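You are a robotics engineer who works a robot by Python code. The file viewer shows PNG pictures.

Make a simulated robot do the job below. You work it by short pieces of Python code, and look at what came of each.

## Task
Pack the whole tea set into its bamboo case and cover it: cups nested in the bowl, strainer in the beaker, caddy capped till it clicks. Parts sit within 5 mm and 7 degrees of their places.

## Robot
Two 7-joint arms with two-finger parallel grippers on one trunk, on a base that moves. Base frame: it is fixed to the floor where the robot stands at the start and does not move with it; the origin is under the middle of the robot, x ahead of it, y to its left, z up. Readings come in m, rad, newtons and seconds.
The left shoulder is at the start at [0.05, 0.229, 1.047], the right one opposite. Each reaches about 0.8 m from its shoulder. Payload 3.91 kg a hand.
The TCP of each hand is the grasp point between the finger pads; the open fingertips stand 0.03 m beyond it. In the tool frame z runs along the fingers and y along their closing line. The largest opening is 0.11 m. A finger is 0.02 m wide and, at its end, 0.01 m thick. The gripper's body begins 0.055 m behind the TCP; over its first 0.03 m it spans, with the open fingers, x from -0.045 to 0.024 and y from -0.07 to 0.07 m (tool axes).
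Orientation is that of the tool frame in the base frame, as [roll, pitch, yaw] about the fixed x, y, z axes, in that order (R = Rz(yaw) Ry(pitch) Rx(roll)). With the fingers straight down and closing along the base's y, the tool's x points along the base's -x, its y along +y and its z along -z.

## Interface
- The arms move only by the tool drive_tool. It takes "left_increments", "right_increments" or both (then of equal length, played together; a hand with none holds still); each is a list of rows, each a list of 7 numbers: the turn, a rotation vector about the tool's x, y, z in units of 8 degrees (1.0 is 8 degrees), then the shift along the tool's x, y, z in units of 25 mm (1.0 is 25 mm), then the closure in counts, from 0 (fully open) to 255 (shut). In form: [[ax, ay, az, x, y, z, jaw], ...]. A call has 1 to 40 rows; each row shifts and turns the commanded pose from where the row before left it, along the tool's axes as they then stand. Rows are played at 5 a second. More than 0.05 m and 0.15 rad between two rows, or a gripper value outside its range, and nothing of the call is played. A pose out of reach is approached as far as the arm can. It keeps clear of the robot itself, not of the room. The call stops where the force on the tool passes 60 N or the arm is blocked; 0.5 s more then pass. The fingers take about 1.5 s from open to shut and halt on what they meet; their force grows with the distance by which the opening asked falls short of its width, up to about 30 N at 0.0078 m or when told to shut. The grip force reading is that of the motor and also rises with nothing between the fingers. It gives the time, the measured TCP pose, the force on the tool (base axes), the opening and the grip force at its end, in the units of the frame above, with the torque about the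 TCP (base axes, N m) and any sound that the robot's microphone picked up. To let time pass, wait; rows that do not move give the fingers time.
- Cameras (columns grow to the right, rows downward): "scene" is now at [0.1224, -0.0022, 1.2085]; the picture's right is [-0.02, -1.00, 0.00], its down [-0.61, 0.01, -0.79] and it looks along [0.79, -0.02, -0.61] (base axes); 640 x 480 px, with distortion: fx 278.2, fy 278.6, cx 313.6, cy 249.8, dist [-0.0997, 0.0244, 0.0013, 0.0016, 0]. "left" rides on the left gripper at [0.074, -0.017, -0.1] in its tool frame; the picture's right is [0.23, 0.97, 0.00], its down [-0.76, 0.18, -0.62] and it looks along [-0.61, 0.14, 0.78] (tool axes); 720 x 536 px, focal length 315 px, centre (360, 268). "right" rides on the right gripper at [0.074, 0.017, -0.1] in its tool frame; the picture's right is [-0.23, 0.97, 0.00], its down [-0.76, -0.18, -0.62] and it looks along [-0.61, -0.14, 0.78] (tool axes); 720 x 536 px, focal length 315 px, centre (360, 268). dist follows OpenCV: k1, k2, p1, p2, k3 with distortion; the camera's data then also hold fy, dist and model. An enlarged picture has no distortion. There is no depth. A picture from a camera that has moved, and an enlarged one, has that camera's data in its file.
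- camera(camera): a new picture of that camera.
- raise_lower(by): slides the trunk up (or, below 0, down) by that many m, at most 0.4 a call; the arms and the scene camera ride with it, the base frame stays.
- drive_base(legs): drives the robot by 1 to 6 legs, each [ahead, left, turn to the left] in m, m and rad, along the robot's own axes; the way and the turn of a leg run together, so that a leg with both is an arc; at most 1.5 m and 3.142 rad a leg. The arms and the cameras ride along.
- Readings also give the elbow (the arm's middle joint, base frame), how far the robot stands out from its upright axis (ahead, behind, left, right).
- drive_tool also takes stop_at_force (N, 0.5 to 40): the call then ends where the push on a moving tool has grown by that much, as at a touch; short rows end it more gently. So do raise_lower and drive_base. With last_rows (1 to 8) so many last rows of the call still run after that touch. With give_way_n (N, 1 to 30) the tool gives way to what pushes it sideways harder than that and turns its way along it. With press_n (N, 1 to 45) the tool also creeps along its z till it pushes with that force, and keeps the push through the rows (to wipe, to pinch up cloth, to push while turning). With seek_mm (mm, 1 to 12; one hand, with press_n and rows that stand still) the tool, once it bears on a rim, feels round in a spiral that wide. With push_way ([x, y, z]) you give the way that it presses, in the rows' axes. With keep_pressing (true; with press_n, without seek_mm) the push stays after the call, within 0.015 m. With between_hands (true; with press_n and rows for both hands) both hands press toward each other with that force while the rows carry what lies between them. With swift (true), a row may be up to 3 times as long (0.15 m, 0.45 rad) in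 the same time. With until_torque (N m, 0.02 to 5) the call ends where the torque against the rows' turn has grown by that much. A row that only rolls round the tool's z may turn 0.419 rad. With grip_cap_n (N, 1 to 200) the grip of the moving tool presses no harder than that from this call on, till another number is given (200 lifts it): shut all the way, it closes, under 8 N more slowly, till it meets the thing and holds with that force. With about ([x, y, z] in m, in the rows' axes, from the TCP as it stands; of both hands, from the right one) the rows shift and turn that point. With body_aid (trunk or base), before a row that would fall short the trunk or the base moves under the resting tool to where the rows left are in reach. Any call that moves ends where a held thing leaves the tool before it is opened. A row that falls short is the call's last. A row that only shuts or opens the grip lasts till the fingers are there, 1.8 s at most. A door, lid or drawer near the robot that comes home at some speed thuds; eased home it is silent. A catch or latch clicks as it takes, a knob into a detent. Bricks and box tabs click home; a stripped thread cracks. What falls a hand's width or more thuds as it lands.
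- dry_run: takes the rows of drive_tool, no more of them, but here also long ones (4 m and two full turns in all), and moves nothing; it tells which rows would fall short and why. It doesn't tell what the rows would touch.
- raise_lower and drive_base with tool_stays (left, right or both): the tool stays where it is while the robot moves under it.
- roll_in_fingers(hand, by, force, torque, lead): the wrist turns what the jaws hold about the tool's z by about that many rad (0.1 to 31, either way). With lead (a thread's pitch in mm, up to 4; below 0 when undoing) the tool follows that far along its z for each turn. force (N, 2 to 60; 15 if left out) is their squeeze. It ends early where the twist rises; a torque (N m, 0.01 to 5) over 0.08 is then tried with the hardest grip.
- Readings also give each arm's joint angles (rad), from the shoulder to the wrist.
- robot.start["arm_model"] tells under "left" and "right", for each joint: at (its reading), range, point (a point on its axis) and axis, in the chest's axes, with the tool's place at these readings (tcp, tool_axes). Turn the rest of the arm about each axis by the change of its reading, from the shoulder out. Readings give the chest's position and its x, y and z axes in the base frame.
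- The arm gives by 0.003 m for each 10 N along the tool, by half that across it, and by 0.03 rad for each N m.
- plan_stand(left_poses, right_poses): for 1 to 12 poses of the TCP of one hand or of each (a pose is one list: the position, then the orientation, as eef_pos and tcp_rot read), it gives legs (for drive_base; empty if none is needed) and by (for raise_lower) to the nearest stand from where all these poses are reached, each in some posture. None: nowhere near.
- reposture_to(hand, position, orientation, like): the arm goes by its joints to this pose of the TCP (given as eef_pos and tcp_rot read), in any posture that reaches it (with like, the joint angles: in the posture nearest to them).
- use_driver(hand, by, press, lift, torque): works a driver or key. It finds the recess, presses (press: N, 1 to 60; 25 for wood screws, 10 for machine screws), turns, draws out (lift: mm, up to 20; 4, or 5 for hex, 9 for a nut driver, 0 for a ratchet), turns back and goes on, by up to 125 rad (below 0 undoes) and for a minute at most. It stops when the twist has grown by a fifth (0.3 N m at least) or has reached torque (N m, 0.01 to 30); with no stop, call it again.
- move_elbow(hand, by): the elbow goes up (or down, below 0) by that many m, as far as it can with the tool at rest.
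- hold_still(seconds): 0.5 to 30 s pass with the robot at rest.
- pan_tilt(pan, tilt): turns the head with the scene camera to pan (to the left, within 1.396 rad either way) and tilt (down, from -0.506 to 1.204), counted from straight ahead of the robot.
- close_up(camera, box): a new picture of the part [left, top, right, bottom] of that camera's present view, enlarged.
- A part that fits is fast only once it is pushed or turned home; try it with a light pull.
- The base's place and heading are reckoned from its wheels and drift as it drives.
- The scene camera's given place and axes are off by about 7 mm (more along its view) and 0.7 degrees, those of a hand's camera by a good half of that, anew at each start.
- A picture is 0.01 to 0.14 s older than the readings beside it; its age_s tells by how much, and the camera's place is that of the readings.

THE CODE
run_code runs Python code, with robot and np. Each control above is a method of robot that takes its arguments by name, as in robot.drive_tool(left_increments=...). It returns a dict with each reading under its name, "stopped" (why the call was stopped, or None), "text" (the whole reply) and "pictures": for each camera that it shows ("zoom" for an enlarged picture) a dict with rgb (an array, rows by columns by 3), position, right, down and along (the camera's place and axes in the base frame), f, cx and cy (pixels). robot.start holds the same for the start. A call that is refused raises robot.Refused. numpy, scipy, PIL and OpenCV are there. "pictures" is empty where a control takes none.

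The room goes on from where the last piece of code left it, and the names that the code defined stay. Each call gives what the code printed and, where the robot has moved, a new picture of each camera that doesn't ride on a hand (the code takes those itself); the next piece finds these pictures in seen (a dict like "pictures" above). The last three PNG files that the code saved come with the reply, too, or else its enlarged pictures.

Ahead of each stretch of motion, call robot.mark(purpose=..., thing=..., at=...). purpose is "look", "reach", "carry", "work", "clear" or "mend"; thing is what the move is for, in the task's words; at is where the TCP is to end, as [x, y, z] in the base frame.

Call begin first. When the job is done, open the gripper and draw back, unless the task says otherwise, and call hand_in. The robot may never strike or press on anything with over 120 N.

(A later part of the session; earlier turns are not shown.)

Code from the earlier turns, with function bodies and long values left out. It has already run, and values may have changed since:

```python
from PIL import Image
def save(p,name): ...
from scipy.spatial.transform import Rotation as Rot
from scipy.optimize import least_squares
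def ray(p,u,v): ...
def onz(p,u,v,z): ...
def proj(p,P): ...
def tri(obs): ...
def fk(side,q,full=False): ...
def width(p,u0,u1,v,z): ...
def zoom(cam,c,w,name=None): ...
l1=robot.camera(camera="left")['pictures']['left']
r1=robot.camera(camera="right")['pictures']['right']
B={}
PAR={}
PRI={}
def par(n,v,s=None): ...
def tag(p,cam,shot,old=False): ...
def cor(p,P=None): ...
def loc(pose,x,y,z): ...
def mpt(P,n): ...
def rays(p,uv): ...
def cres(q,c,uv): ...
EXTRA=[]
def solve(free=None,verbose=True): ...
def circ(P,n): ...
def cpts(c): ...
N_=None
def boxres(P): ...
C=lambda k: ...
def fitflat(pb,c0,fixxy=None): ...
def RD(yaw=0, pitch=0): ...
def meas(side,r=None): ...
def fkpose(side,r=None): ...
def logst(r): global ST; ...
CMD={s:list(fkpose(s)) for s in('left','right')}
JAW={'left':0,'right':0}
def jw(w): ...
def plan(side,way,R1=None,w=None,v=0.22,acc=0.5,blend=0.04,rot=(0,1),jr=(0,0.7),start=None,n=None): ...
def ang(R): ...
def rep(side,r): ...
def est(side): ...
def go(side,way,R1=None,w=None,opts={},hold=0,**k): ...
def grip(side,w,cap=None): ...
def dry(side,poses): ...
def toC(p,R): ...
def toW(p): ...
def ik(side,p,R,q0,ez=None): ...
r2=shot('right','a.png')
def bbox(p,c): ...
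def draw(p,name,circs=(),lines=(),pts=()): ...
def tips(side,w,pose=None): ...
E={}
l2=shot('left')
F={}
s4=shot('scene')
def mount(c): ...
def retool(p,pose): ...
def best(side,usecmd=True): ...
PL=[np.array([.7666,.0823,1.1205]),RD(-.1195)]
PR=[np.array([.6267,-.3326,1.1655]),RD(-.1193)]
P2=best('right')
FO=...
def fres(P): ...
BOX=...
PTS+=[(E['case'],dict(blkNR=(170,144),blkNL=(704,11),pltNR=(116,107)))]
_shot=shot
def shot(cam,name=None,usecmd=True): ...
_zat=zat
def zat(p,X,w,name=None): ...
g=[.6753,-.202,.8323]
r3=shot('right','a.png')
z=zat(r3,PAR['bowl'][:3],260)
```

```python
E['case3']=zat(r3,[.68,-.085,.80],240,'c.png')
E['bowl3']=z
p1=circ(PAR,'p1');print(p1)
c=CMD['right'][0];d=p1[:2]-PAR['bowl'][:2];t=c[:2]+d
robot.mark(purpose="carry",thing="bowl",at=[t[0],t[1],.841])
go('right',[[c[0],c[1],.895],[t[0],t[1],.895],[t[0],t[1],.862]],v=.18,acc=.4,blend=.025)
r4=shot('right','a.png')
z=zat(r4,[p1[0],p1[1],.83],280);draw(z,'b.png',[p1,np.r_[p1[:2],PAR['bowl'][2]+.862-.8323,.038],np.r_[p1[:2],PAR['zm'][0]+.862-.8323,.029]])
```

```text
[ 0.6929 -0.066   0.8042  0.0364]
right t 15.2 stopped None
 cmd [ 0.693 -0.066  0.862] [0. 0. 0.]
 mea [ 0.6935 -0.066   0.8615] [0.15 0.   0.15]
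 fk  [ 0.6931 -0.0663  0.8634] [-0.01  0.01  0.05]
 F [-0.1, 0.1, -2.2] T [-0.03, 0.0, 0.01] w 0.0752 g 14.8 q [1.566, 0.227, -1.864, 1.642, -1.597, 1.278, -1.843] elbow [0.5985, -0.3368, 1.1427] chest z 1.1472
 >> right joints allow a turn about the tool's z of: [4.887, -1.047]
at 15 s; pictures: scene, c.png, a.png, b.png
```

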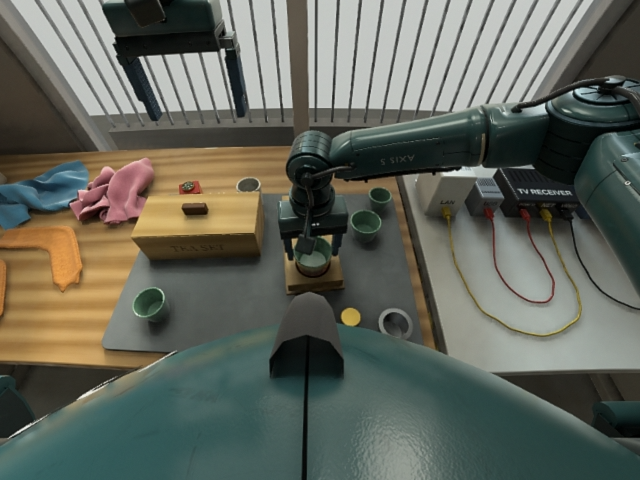

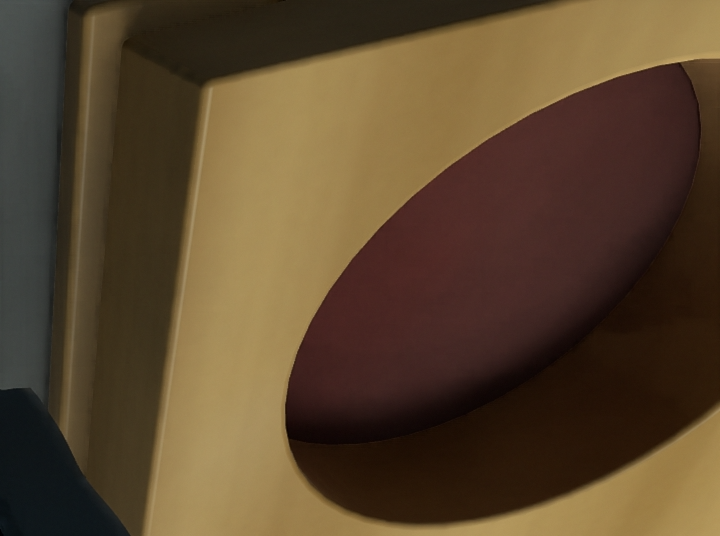

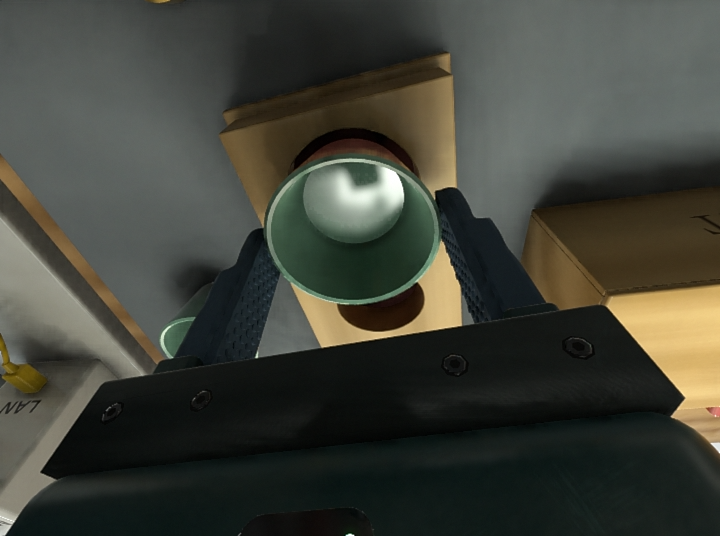

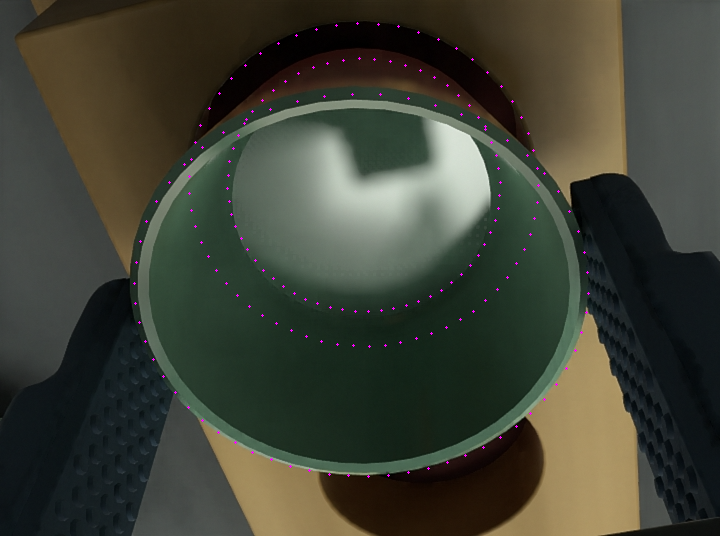

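```python
E['case4']=zat(r4,[.66,-.066,.80],280,'a.png')
E['cov4']=zat(r4,mpt(PAR,'ctNR'),280)
go('right',[[t[0]+.0007,t[1],.835]],v=.025,opts=dict(stop_at_force=4))
r5=shot('right','b.png',usecmd=False)
```

```text
right t 17.0 stopped stopped in row 6 (right hand): the force on the tool changed by as much as was asked; the commanded pose now lies on the row's line, as far along as the tool got
 cmd [ 0.6945 -0.0657  0.8395] [0.15 0.11 0.15]
 mea [ 0.6945 -0.0657  0.8395] [0.15 0.11 0.15]
 fk  [ 0.6937 -0.0652  0.8421] [ 0.11 -0.06  0.1 ]
 F [-0.4, 0.3, 0.1] T [-0.03, -0.01, 0.01] w 0.0752 g 14.5 q [1.546, 0.209, -1.909, 1.616, -1.613, 1.227, -1.845] elbow [0.5991, -0.3297, 1.1317] chest z 1.1464
 >> right joints allow a turn about the tool's z of: [4.887, -1.047]
 >> stopped in row 6 (right hand): the force on the tool changed by as much as was asked; the commanded pose now lies on the row's line, as far along as the tool got
at 17 s; pictures: scene, a.png, b.png
```

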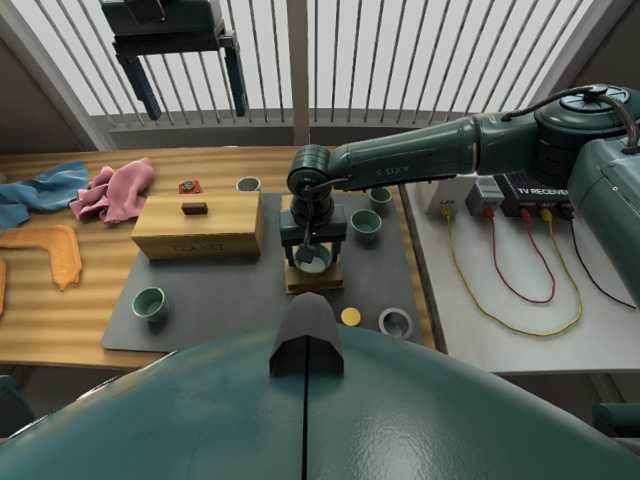

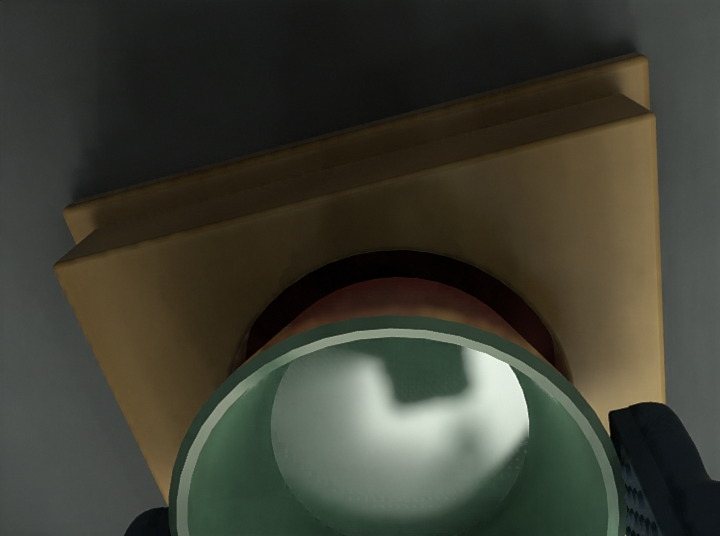

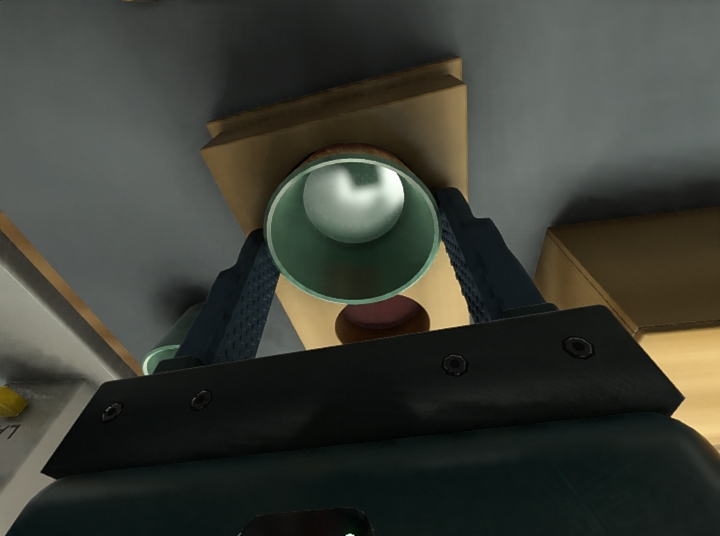

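```python
def go(side,way,R1=None,w=None,opts={},hold=0,**k):
    rows,end,j=plan(side,way,R1,w,**k);rows+=[[0]*6+[j]]*hold
    a=np.array(way[-2] if len(way)>1 else CMD[side][0],float)
    r=robot.drive_tool(**{side+'_increments':rows},**opts);logst(r);JAW[side]=j
    if r['stopped']:
        b=best(side,False);d=end[0]-a;d/=np.linalg.norm(d);p=a+d*((b[0]-a)@d)
        CMD[side]=[p,end[1]] if np.linalg.norm(p-b[0])<.004 else b
    else: CMD[side]=list(end)
    rep(side,r);return r
CMD['right']=[np.array([t[0]+.0007,t[1],.841]),RD(0)]
PTS+=[(E['case3'],dict(blkNR=(205,85))),(E['case4'],dict(blkNR=(53,266),blkNL=(656,114),pltNR=(62,210),pltNL=(648,56)))]
BOX+=[(E['case3'],dict(p1=(284,58,N_,525))),(E['case4'],dict(p1=(N_,250,N_,N_)))]
solve(verbose=False)
for k in('zm','case','cdim','cup1','cup3','cam_r'):print(k,PAR[k])
robot.mark(purpose="clear",thing="bowl",at=[t[0],t[1],.885])
grip('right',.09)
c=CMD['right'][0];g=PAR['cup1']
robot.mark(purpose="reach",thing="large cup",at=[g[0],g[1],g[2]+.024])
go('right',[[c[0],c[1],.885],[g[0],g[1],.885],[g[0],g[1],.856]],w=.086,v=.2,acc=.45,blend=.025,jr=(.5,1))
r6=shot('right','a.png')
z=zat(r6,g[:3],240);print(bbox(z,g));draw(z,'b.png',[g]);E['cup1']=z
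```

```text
zm [0.7711]
case [ 0.7701 -0.0666 -0.0095]
cdim [0.1241 0.0546 0.8045 0.1293 0.0596 0.7781 0.082  0.0263]
cup1 [ 0.7782 -0.1953  0.8168  0.0344]
cup3 [ 0.8571 -0.2499  0.8166  0.0275]
cam_r [ 0.0003  0.0034  0.0065  0.0023 -0.0027  0.0001]
right t 17.5 stopped None
 cmd [ 0.6937 -0.066   0.841 ] [0. 0. 0.]
 mea [ 0.6945 -0.0658  0.8394] [0.15 0.   0.15]
 fk  [ 0.6927 -0.0648  0.8415] [0.14 0.03 0.21]
 F [0.5, 1.0, -0.5] T [0.0, -0.03, -0.01] w 0.0901 g 0.0 q [1.545, 0.209, -1.909, 1.618, -1.613, 1.227, -1.845] elbow [0.5991, -0.3297, 1.1317] chest z 1.1464
 >> right joints allow a turn about the tool's z of: [4.887, -1.047]
right t 19.5 stopped None
 cmd [ 0.7782 -0.1953  0.856 ] [0. 0. 0.]
 mea [ 0.7777 -0.1967  0.8561] [0.21 0.   0.21]
 fk  [ 0.7774 -0.1962  0.8567] [0.14 0.23 0.26]
 F [-1.0, 0.0, -0.1] T [-0.02, 0.0, 0.01] w 0.0873 g 0.0 q [1.55, 0.436, -1.866, 1.4, -1.532, 1.269, -2.306] elbow [0.5718, -0.3971, 1.1346] chest z 1.1464
 >> right joints allow a turn about the tool's z of: [5.236, -0.698]
[150.8  57.6 570.1 430.8]
at 20 s; pictures: scene, a.png, b.png
```

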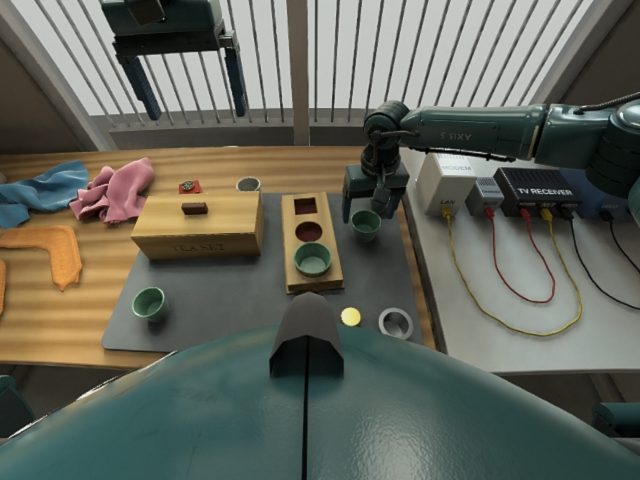

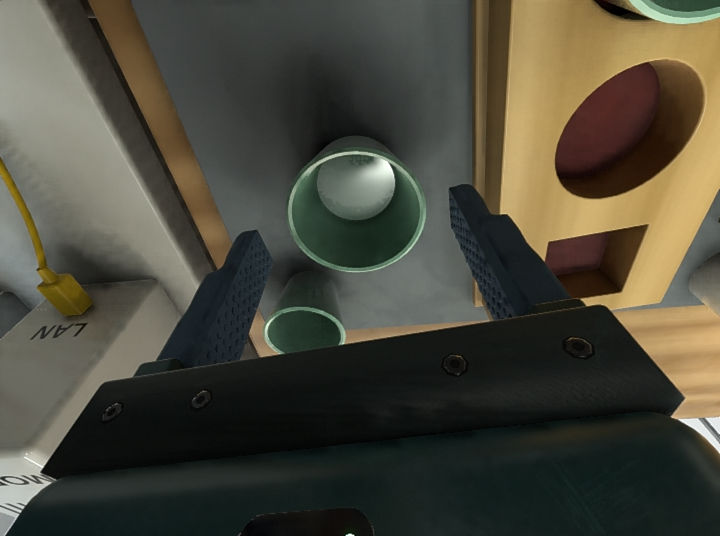

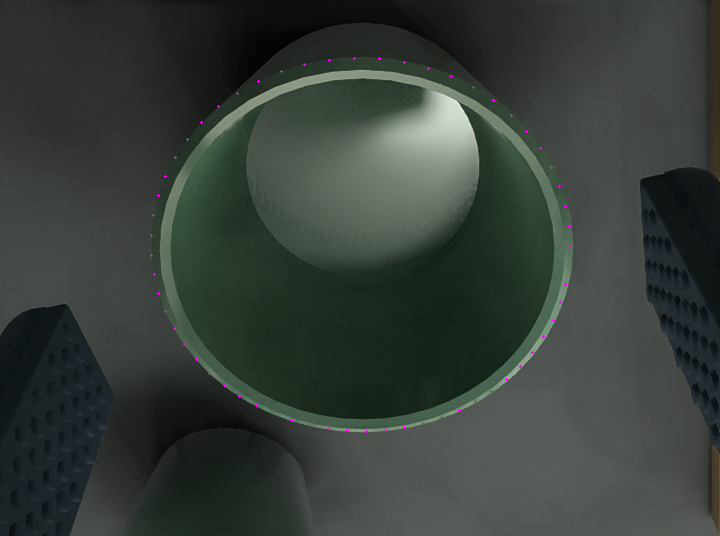

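```python
print(fitflat([(E['cup1'],(151,56,574,433))],[.8168,.0344],PAR['cup1'][:2]),fitflat([(E['cup1'],(246,N_,479,273))],[.777,.025],PAR['cup1'][:2]))
E['case6']=zat(r6,[.815,-.067,.8045],340,'c.png')
BOX+=[(E['cup1'],dict(cup1=(151,56,574,433),cup1_b=(N_,22,N_,N_),cup3_b=(N_,428,N_,N_)))]
s5=shot('scene');E['s_bowl']=zat(s5,[p1[0],p1[1],.82],107)
draw(E['s_bowl'],'b.png',[np.r_[p1[:2],.825,.038]])
go('right',[[g[0]+.0003,g[1]+.0007,.8405]],v=.08,acc=.25)
grip('right',0,cap=14)
r7=shot('right')
z=zat(r7,g[:3],260);print(bbox(z,g));draw(z,'a.png',[g])
```

```text
(array([0.817 , 0.0347]), array([-2.2341,  0.153 , -1.9265, -0.237 ])) (array([0.7773, 0.0231]), array([-0.9646, -0.9588, -0.0151]))
right t 20.4 stopped None
 cmd [ 0.7785 -0.1946  0.8405] [0. 0. 0.]
 mea [ 0.7772 -0.194   0.8405] [0.21 0.   0.09]
 fk  [ 0.7782 -0.1943  0.8405] [0.19 0.12 0.13]
 F [-1.3, -0.1, -0.3] T [-0.01, 0.04, -0.01] w 0.0873 g 0.0 q [1.52, 0.422, -1.874, 1.377, -1.55, 1.243, -2.306] elbow [0.5722, -0.3962, 1.1221] chest z 1.1464
 >> right joints allow a turn about the tool's z of: [5.236, -0.698]
right t 22.1 stopped None
 cmd [ 0.7785 -0.1946  0.8405] [0. 0. 0.]
 mea [ 0.7772 -0.1942  0.8405] [0.21 0.   0.09]
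 fk  [ 0.7788 -0.1943  0.8414] [0.18 0.   0.13]
 F [-0.4, 0.2, 0.8] T [0.01, 0.02, 0.02] w 0.0679 g 14.7 q [1.522, 0.422, -1.874, 1.377, -1.55, 1.243, -2.306] elbow [0.5722, -0.3962, 1.1221] chest z 1.1464
 >> right joints allow a turn about the tool's z of: [5.236, -0.698]
[150.5  61.7 571.2 422.7]
at 22 s; pictures: scene, c.png, b.png, a.png
```

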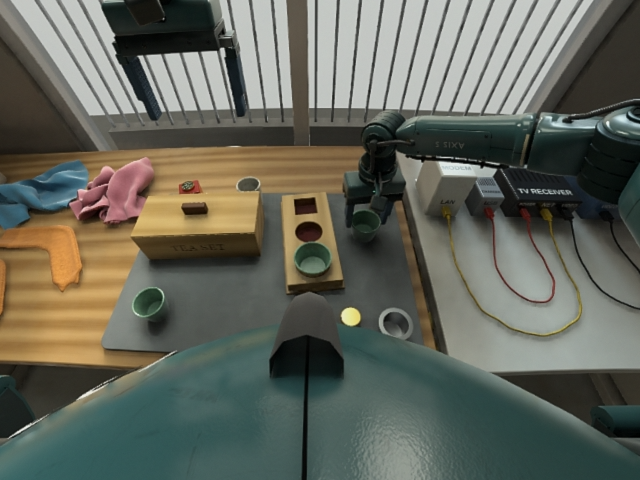

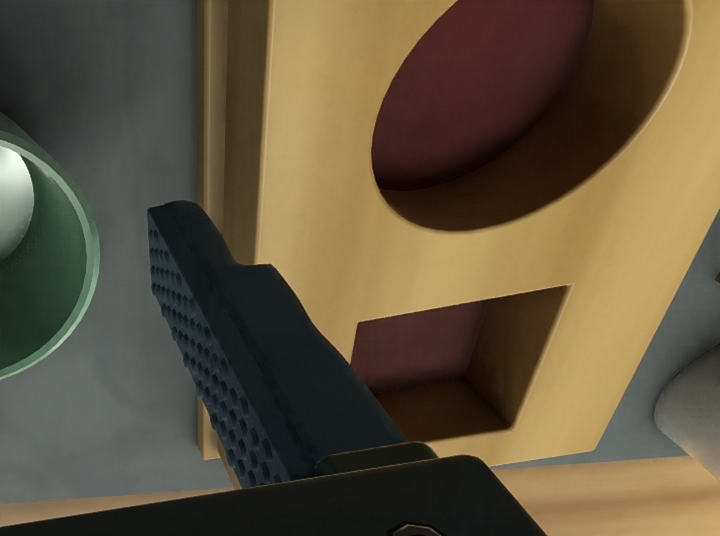

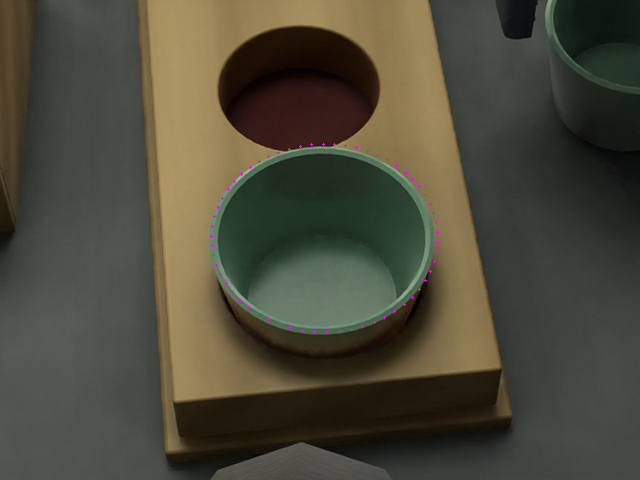

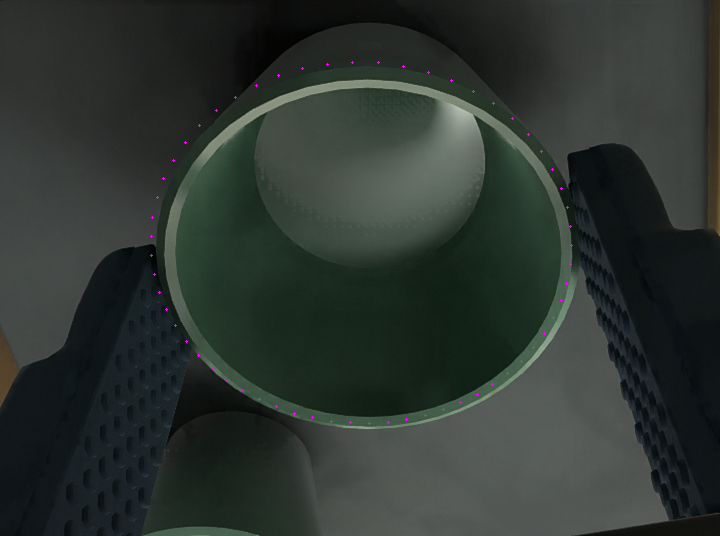

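```python
PTS+=[(E['case6'],dict(sqNR=(357,322),sqNL=(572,284),sqFL=(512,430),blkFL=(595,451)))]
BOX+=[(E['case6'],dict(p2=(370,N_,690,234)))]
bw=np.array([.6925,-.0656])
c=CMD['right'][0].copy();t=bw+[-.0003,0]
robot.mark(purpose="carry",thing="large cup",at=[t[0],t[1],.855])
go('right',[[c[0],c[1],.922],[t[0],t[1],.922],[t[0],t[1],.878]],v=.16,acc=.35,blend=.02)
r8=shot('right','a.png')
z=zat(r8,[bw[0],bw[1],.84],280);draw(z,'b.png',[np.r_[bw,.825,.038],np.r_[bw,.878-.0237,.0346]])
```

```text
right t 24.7 stopped None
 cmd [ 0.6922 -0.0656  0.878 ] [0. 0. 0.]
 mea [ 0.6914 -0.0644  0.876 ] [0.21 0.   0.09]
 fk  [ 0.6915 -0.0637  0.8764] [0.18 0.1  0.21]
 F [0.4, -0.8, -1.5] T [-0.01, 0.0, 0.0] w 0.0679 g 14.8 q [1.59, 0.23, -1.848, 1.658, -1.573, 1.295, -1.84] elbow [0.5966, -0.3379, 1.146] chest z 1.1471
 >> right joints allow a turn about the tool's z of: [5.236, -1.047]
at 25 s; pictures: scene, a.png, b.png
```

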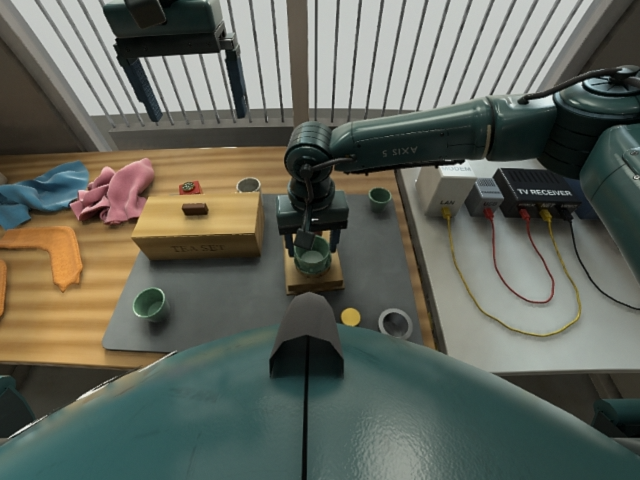

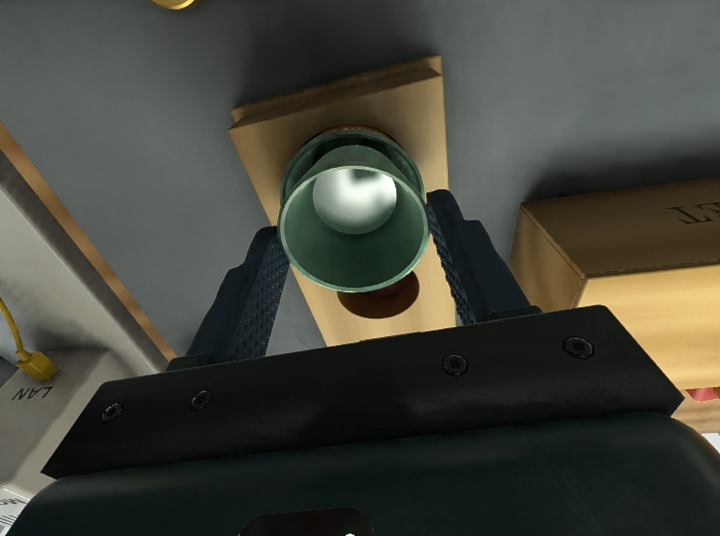

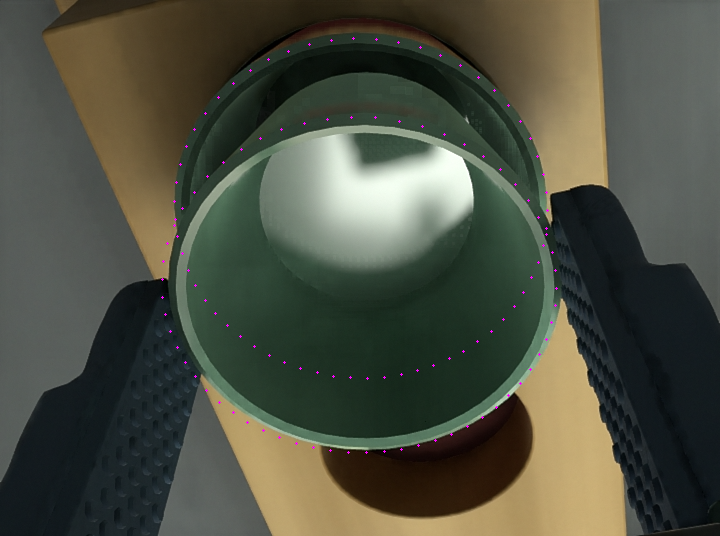

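```python
go('right',[[t[0]-.0003,t[1]-.001,.868],[t[0]-.0003,t[1]-.001,.850]],v=.025,opts=dict(stop_at_force=3))
r9=shot('right')
z=zat(r9,[bw[0],bw[1],.83],280,'a.png')
s6=shot('scene');zat(s6,[bw[0],bw[1],.82],80,'b.png')
```

```text
right t 26.6 stopped stopped in row 6 (right hand): the force on the tool changed by as much as was asked; the commanded pose now lies on the row's line, as far along as the tool got
 cmd [ 0.6919 -0.0666  0.8549] [0. 0. 0.]
 mea [ 0.691  -0.0681  0.8557] [0.21 0.   0.09]
 fk  [ 0.6917 -0.0663  0.8544] [0.11 0.03 0.24]
 F [0.6, 0.4, 0.7] T [0.03, 0.01, -0.03] w 0.0679 g 14.6 q [1.552, 0.227, -1.874, 1.641, -1.611, 1.264, -1.843] elbow [0.5962, -0.3371, 1.1363] chest z 1.147
 >> right joints allow a turn about the tool's z of: [4.887, -1.047]
 >> stopped in row 6 (right hand): the force on the tool changed by as much as was asked; the commanded pose now lies on the row's line, as far along as the tool got
at 27 s; pictures: scene, a.png, b.png
```

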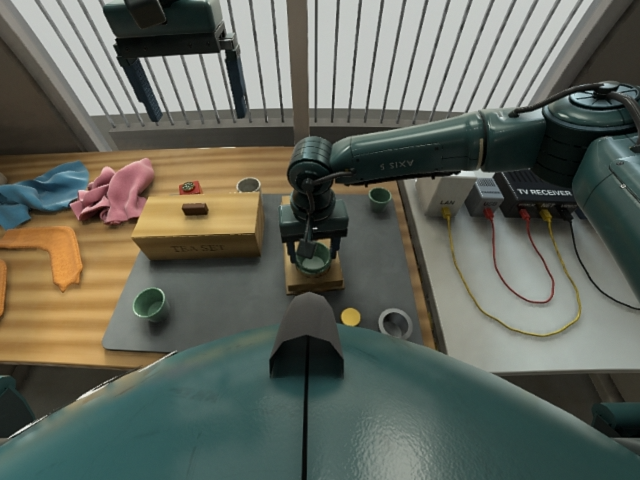

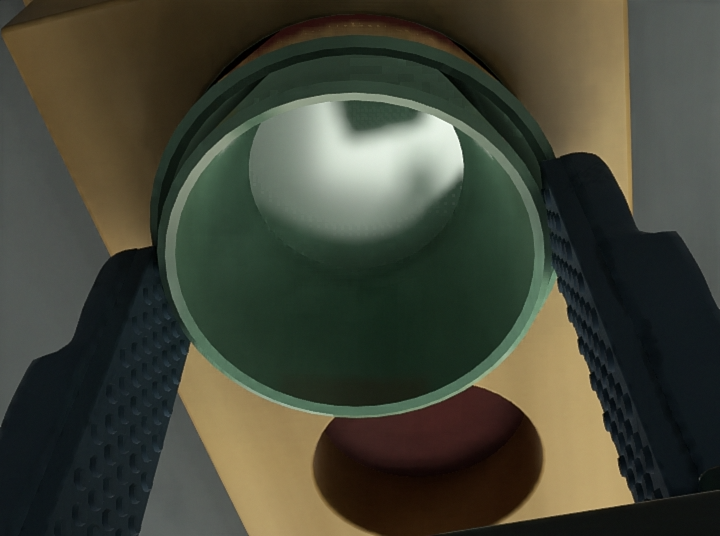

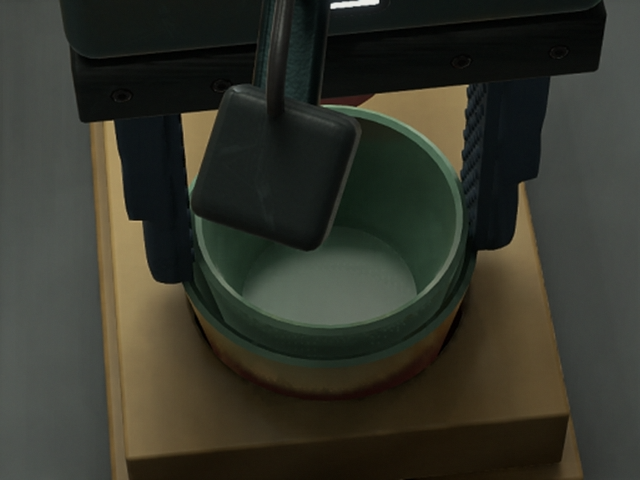

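```python
print('modem',onz(cor(B['s_cups']),541,152,.765),onz(cor(B['s_cups']),503,30,.765))
def go2(L,R,dl=0,dr=0,opts={}):
    pl={'left':plan('left',**L),'right':plan('right',**R)};d={'left':dl,'right':dr}
    rows={s:[[0]*6+[JAW[s]]]*d[s]+pl[s][0] for s in pl};n=max(len(v) for v in rows.values())
    for s in pl: rows[s]=rows[s]+[[0]*6+[pl[s][2]]]*(n-len(rows[s]))
    r=robot.drive_tool(left_increments=rows['left'],right_increments=rows['right'],**opts);logst(r)
    for s in pl:
        JAW[s]=pl[s][2];CMD[s]=list(pl[s][1]) if not r['stopped'] else best(s,False);rep(s,r)
    return r
solve(verbose=False)
g3=PAR['cup3'].copy();g2=PAR['cup2'].copy();print(g2,g3)
CMD['left']=[PL[0].copy(),PL[1].copy()]
c=CMD['right'][0].copy()
robot.mark(purpose="clear",thing="large cup",at=[c[0],c[1],.89])
grip('right',.078)
robot.mark(purpose="reach",thing="middle cup and small cup",at=[g2[0],g2[1],.841])
go2(dict(way=[[g2[0],g2[1],.93],[g2[0],g2[1],.86]],R1=RD(-.12),w=.08,v=.22),
    dict(way=[[c[0],c[1],.895],[g3[0],g3[1],.885],[g3[0],g3[1],.857]],w=.073,v=.2,blend=.025,jr=(.6,.9)))
l3=shot('left','a.png');r10=shot('right')
z=zat(l3,g2[:3],240);print(bbox(z,g2));draw(z,'b.png',[g2]);E['cup2']=z
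z=zat(r10,g3[:3],240);print(bbox(z,g3));draw(z,'c.png',[g3]);E['cup3']=z
```

```text
modem [ 0.8248 -0.3681  0.765 ] [ 0.9241 -0.3806  0.765 ]
[0.634  0.2533 0.8182 0.0309] [ 0.8569 -0.2498  0.817   0.0275]
right t 27.2 stopped None
 cmd [ 0.6919 -0.0666  0.8549] [0. 0. 0.]
 mea [ 0.6906 -0.0676  0.8556] [0.21 0.   0.21]
 fk  [ 0.6913 -0.0655  0.8544] [0.11 0.03 0.24]
 F [-0.3, -0.4, 0.7] T [0.0, 0.0, 0.02] w 0.0778 g 0.0 q [1.552, 0.225, -1.874, 1.641, -1.611, 1.264, -1.841] elbow [0.5962, -0.3371, 1.1363] chest z 1.1471
 >> right joints allow a turn about the tool's z of: [4.887, -1.047]
left t 29.8 stopped None
 cmd [0.634  0.2533 0.86  ] [ 0.    0.   -6.88]
 mea [0.6331 0.2538 0.8582] [-0.03  0.11 -7.02]
 fk  [0.6325 0.2546 0.857 ] [-0.09  0.07 -6.9 ]
 F [0.2, -0.5, 0.2] T [-0.01, -0.04, 0.01] w 0.0792 g 0.0 q [1.426, 1.367, -1.798, 2.246, -1.829, 1.304, -2.225] elbow [0.4714, 0.4945, 1.1338] chest z 1.1474
 >> left joints allow a turn about the tool's z of: [0.698, -5.236]
 >> right joints allow a turn about the tool's z of: [5.76, -0.175]
right t 29.8 stopped None
 cmd [ 0.8569 -0.2498  0.857 ] [0. 0. 0.]
 mea [ 0.8555 -0.2497  0.858 ] [ 0.21 -0.29  0.21]
 fk  [ 0.8561 -0.2491  0.8568] [ 0.21 -0.25  0.22]
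 F [-0.4, 0.7, -0.6] T [0.02, -0.03, 0.0] w 0.0745 g 0.1 q [1.487, 0.321, -1.792, 0.913, -1.48, 1.321, -2.676] elbow [0.5866, -0.3675, 1.1208] chest z 1.1474
 >> left joints allow a turn about the tool's z of: [0.698, -5.236]
 >> right joints allow a turn about the tool's z of: [5.76, -0.175]
[168.9  75.3 553.3 420.2]
[194.9 105.7 527.1 399.9]
at 30 s; pictures: scene, a.png, b.png, c.png
```

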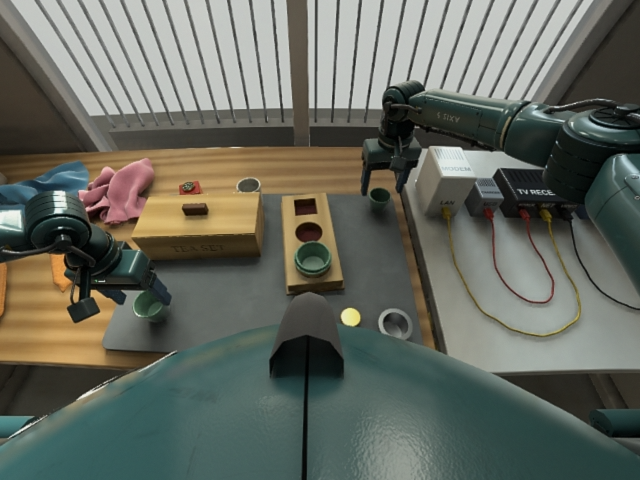

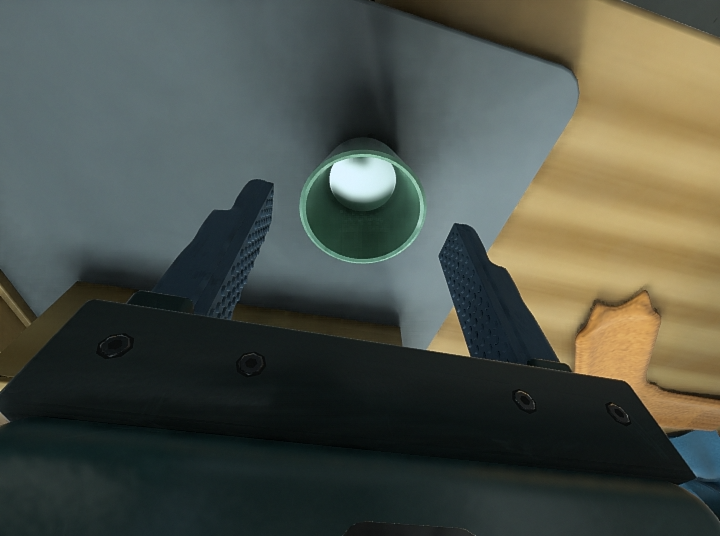

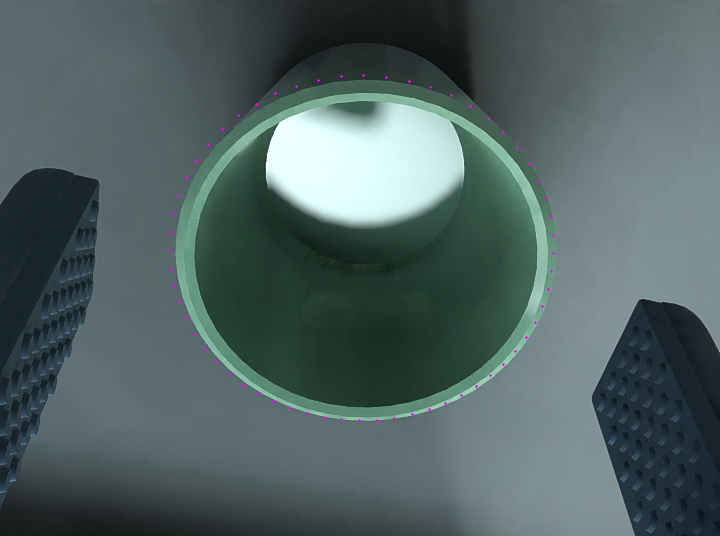

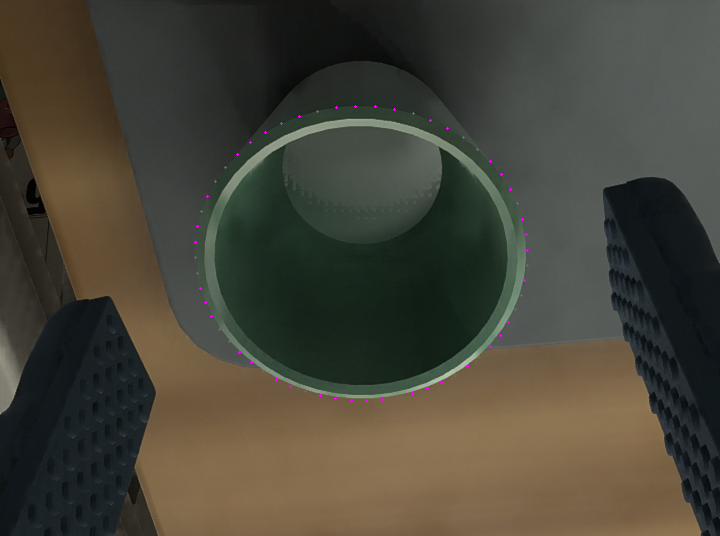

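```python
def rel(p,b,r,c0):
    def f(x):
        u=proj(cor(p),cpts(np.r_[x,r]));m=np.r_[u.min(0),u.max(0)];return [m[i]-b[i] for i in range(4) if b[i] is not None]
    s=least_squares(f,np.array(c0[:3],float),x_scale=.001);print('centre',s.x,'minus tool',s.x-p['tool'][0],'res',s.fun.round(1));return s.x-p['tool'][0]
d1=rel(E['cup1'],(151,56,574,433),.0345,PAR['cup1'])
d2=rel(E['cup2'],(176,80,558,421),.031,g2)
d3=rel(E['cup3'],(196,106,526,399),.0275,g3)
d0=rel(E['bowl3'],(113,20,608,441),.038,PAR['bowl'])
print(PAR['cam_l'],PAR['cam_r'],PAR['fing'])
```

```text
centre [ 0.7781 -0.1951  0.8172] minus tool [ 0.0003  0.0009 -0.0391] res [-0.2  0.2  0.2 -0.2]
centre [0.635  0.2544 0.8169] minus tool [ 0.0018  0.0005 -0.0415] res [ 0.3 -0.3 -0.3  0.3]
centre [ 0.8574 -0.2499  0.8159] minus tool [ 0.0011 -0.0004 -0.0412] res [-0.2  0.2  0.2 -0.2]
centre [ 0.6744 -0.202   0.8177] minus tool [-0.0017 -0.0002 -0.0146] res [-0.5  0.5  0.5 -0.7]
[-0.0022  0.0011 -0.005  -0.0014 -0.0013  0.0043] [ 0.0001  0.0038  0.0066  0.0022 -0.0027  0.0001] [0.0098 0.0561 0.0298]
at 30 s; pictures: none, as the robot has not moved
```

```python
BOX+=[(E['cup2'],dict(cup2=(176,80,558,421),cup2_b=(N_,43,N_,N_))),(E['cup3'],dict(cup3=(196,106,526,399),cup3_b=(N_,61,N_,N_)))]
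CMD['left'][0]=np.array([.6330,.2540,.8582]);CMD['right'][0]=np.array([.8563,-.2495,.857])
gl=CMD['left'][0]+[.0018,.0005,-.0183];gr=CMD['right'][0]+[.0008,-.0004,-.0172]
robot.mark(purpose="reach",thing="middle cup and small cup",at=list(gl))
go2(dict(way=[gl],v=.08,acc=.25),dict(way=[gr],v=.08,acc=.25))
r=robot.drive_tool(left_increments=[[0]*6+[255]],right_increments=[[0]*6+[255]],grip_cap_n=14);logst(r);JAW.update(left=255,right=255);rep('left',r);rep('right',r)
l4=shot('left');r11=shot('right')
z=zat(l4,g2[:3],240,'a.png');E['cup2h']=z
z=zat(r11,g3[:3],240,'b.png');E['cup3h']=z
s7=shot('scene');E['s_c1']=zat(s7,[bw[0],bw[1],.82],80,'c.png')
dry('left',[([.635,.2545,.93],RD(-.12)),([.692,-.066,.93],RD(-.12)),([.692,-.066,.86],RD(-.12))])
```

```text
left t 30.9 stopped None
 cmd [0.6348 0.2545 0.8399] [ 0.    0.   -6.88]
 mea [0.6361 0.2546 0.841 ] [-0.03  0.11 -7.02]
 fk  [0.6349 0.2543 0.8398] [-0.1   0.04 -6.91]
 F [-0.3, 0.5, 0.0] T [0.0, -0.02, 0.01] w 0.0792 g 0.0 q [1.388, 1.344, -1.815, 2.215, -1.866, 1.262, -2.22] elbow [0.4747, 0.4906, 1.1269] chest z 1.1474
 >> left joints allow a turn about the tool's z of: [0.698, -5.236]
 >> right joints allow a turn about the tool's z of: [5.76, -0.175]
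right t 30.9 stopped None
 cmd [ 0.8571 -0.2499  0.8398] [0. 0. 0.]
 mea [ 0.8589 -0.2508  0.8406] [ 0.21 -0.29  0.21]
 fk  [ 0.858  -0.2495  0.8396] [ 0.3  -0.21  0.28]
 F [-0.8, -0.2, 0.1] T [0.0, -0.01, 0.03] w 0.0745 g 0.1 q [1.454, 0.3, -1.794, 0.866, -1.485, 1.297, -2.7] elbow [0.5876, -0.3566, 1.1084] chest z 1.1474
 >> left joints allow a turn about the tool's z of: [0.698, -5.236]
 >> right joints allow a turn about the tool's z of: [5.76, -0.175]
left t 32.6 stopped None
 cmd [0.6348 0.2545 0.8399] [ 0.    0.   -6.88]
 mea [0.6362 0.2547 0.8409] [-0.03  0.11 -6.91]
 fk  [0.6349 0.2543 0.8398] [-0.1   0.04 -6.91]
 F [0.1, 0.4, -0.4] T [0.01, -0.01, 0.01] w 0.0605 g 14.8 q [1.388, 1.344, -1.815, 2.215, -1.866, 1.262, -2.22] elbow [0.4747, 0.4906, 1.1269] chest z 1.1473
 >> left joints allow a turn about the tool's z of: [0.698, -5.236]
 >> right joints allow a turn about the tool's z of: [5.76, -0.175]
right t 32.6 stopped None
 cmd [ 0.8571 -0.2499  0.8398] [0. 0. 0.]
 mea [ 0.8589 -0.2508  0.8406] [ 0.21 -0.29  0.21]
 fk  [ 0.8582 -0.2498  0.8396] [ 0.2  -0.26  0.19]
 F [0.3, 0.3, 1.1] T [0.02, -0.02, 0.02] w 0.0537 g 14.4 q [1.454, 0.3, -1.794, 0.866, -1.487, 1.297, -2.698] elbow [0.5858, -0.3576, 1.1095] chest z 1.1473
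 >> left joints allow a turn about the tool's z of: [0.698, -5.236]
 >> right joints allow a turn about the tool's z of: [5.76, -0.175]
every row is in reach
at 33 s; pictures: scene, a.png, b.png, c.png
```

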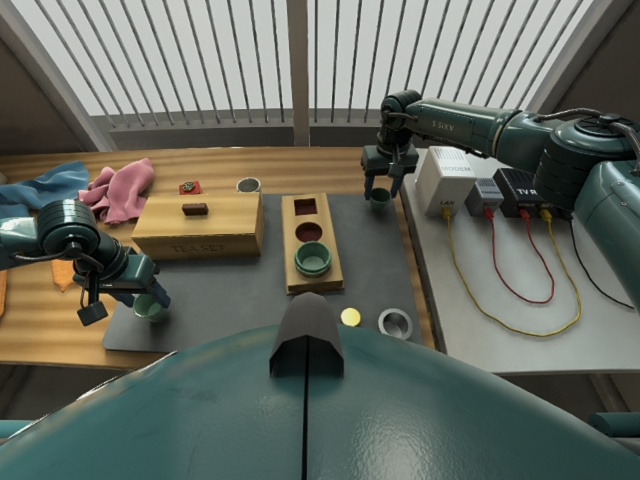

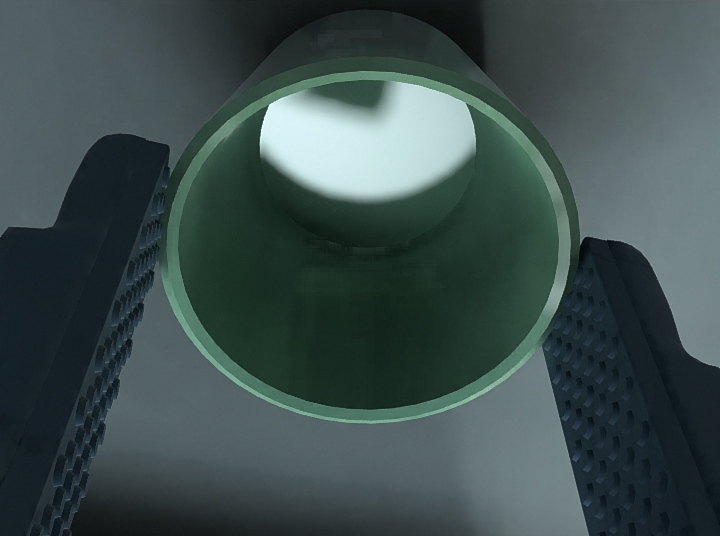

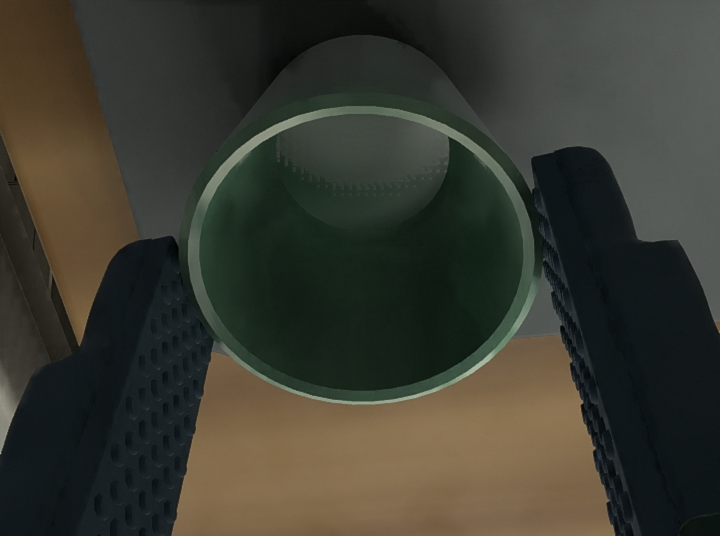

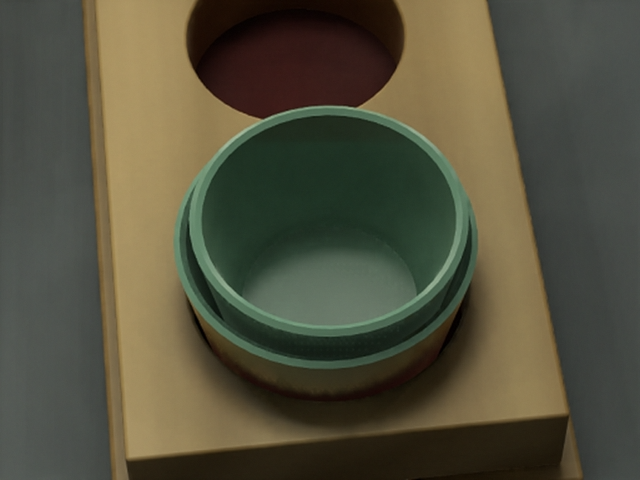

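```python
def fixs(p):
    p.update({k:B['s_case'][k] for k in('position','right','down','along','shot')});return p
def fitc(p,b,r,c0):
    def f(x):
        u=proj(cor(p),cpts(np.r_[x,r]));m=np.r_[u.min(0),u.max(0)];return [m[i]-b[i] for i in range(4) if b[i] is not None]
    s=least_squares(f,np.array(c0[:3],float),x_scale=.001);return s.x
def fitxy(p,b,z,c0):
    def f(x):
        u=proj(cor(p),cpts(np.r_[x[:2],z,x[2]]));m=np.r_[u.min(0),u.max(0)];return [m[i]-b[i] for i in range(4) if b[i] is not None]
    s=least_squares(f,np.array(c0,float),x_scale=.001);return s.x
fixs(E['s_c1'])
print('bowl',fitxy(E['s_c1'],(174,N_,479,367),.8255,[.69,-.066,.038]))
for zz in(.831,.833,.835):print(zz,fitxy(E['s_c1'],(190,105,469,336),zz,[.69,-.066,.034]))
h2=rel(E['cup2h'],(160,56,580,424),.031,g2);h3=rel(E['cup3h'],(178,92,544,405),.0275,g3)
c=CMD['left'][0].copy();t=np.array([.6920,-.0660])-h2[:2]
robot.mark(purpose="carry",thing="middle cup",at=[t[0],t[1],.861])
go('left',[[c[0],c[1],.915],[t[0],t[1],.932],[t[0],t[1],.888]],v=.2,acc=.35,blend=.025)
l5=shot('left','a.png')
z=zat(l5,[bw[0],bw[1],.845],260);draw(z,'b.png',[np.r_[.692,-.066,.832,.0345],np.r_[.692,-.066,.888+h2[2],.031]])
```

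```text
bowl [ 0.6905 -0.0653  0.0379]
0.831 [ 0.6923 -0.0663  0.0344]
0.833 [ 0.6909 -0.0661  0.0343]
0.835 [ 0.6896 -0.0659  0.0341]
centre [0.6349 0.2546 0.8152] minus tool [-0.0002  0.0001 -0.0249] res [-0.8  0.8  0.8 -1. ]
centre [ 0.857  -0.2498  0.8161] minus tool [-0.0009  0.0002 -0.0238] res [ 0.1 -0.1 -0.1  0.2]
left t 35.8 stopped None
 cmd [ 0.6922 -0.0661  0.888 ] [ 0.    0.   -6.88]
 mea [ 0.6929 -0.066   0.889 ] [-0.03  0.   -7.02]
 fk  [ 0.6939 -0.066   0.8893] [-0.03 -0.1  -6.96]
 F [0.9, -0.5, -0.5] T [0.02, -0.02, 0.0] w 0.0605 g 14.3 q [1.489, 0.265, -1.688, 1.667, -1.665, 1.44, -1.73] elbow [0.6639, 0.2302, 1.1202] chest z 1.1473
 >> left joints allow a turn about the tool's z of: [1.222, -4.712]
at 36 s; pictures: scene, a.png, b.png
```

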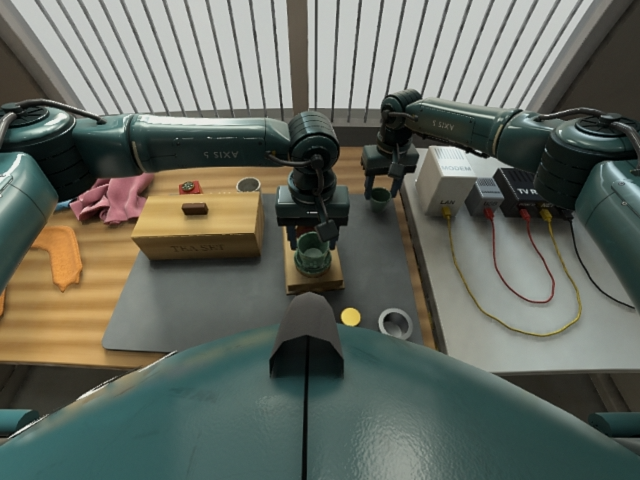

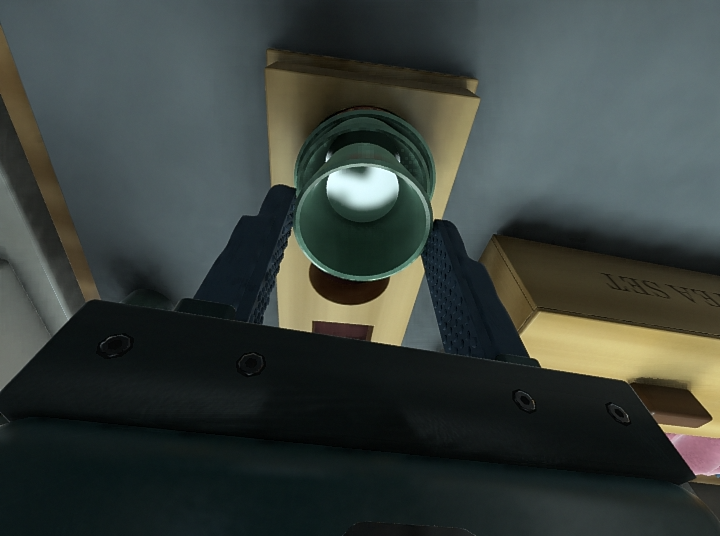

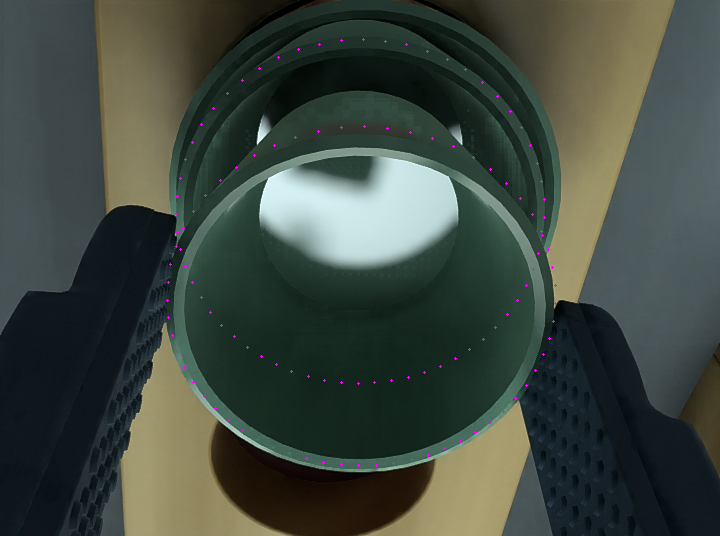

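```python
E['case_l5']=zat(l5,[.665,-.066,.80],260,'c.png')
E['cov_l5']=zat(l5,mpt(PAR,'ctNR'),300)
go('left',[[t[0]-.0018,t[1]+.0003,.878],[t[0]-.0018,t[1]+.0003,.856]],v=.025,opts=dict(stop_at_force=3))
l6=shot('left')
z=zat(l6,[bw[0],bw[1],.835],280,'a.png')
s8=shot('scene');zat(s8,[bw[0],bw[1],.825],80,'b.png')
```

```text
left t 37.8 stopped stopped in row 7 (left hand): the force on the tool changed by as much as was asked; the commanded pose now lies on the row's line, as far along as the tool got
 cmd [ 0.6904 -0.0658  0.8649] [ 0.    0.   -6.88]
 mea [ 0.6915 -0.0667  0.8643] [-0.03  0.   -7.02]
 fk  [ 0.6914 -0.0668  0.8651] [-0.11 -0.05 -7.02]
 F [0.5, 0.2, 0.7] T [-0.01, -0.02, -0.03] w 0.0605 g 14.2 q [1.449, 0.257, -1.717, 1.653, -1.705, 1.403, -1.728] elbow [0.6619, 0.2303, 1.1063] chest z 1.1472
 >> left joints allow a turn about the tool's z of: [1.222, -4.887]
 >> stopped in row 7 (left hand): the force on the tool changed by as much as was asked; the commanded pose now lies on the row's line, as far along as the tool got
at 38 s; pictures: scene, c.png, a.png, b.png
```

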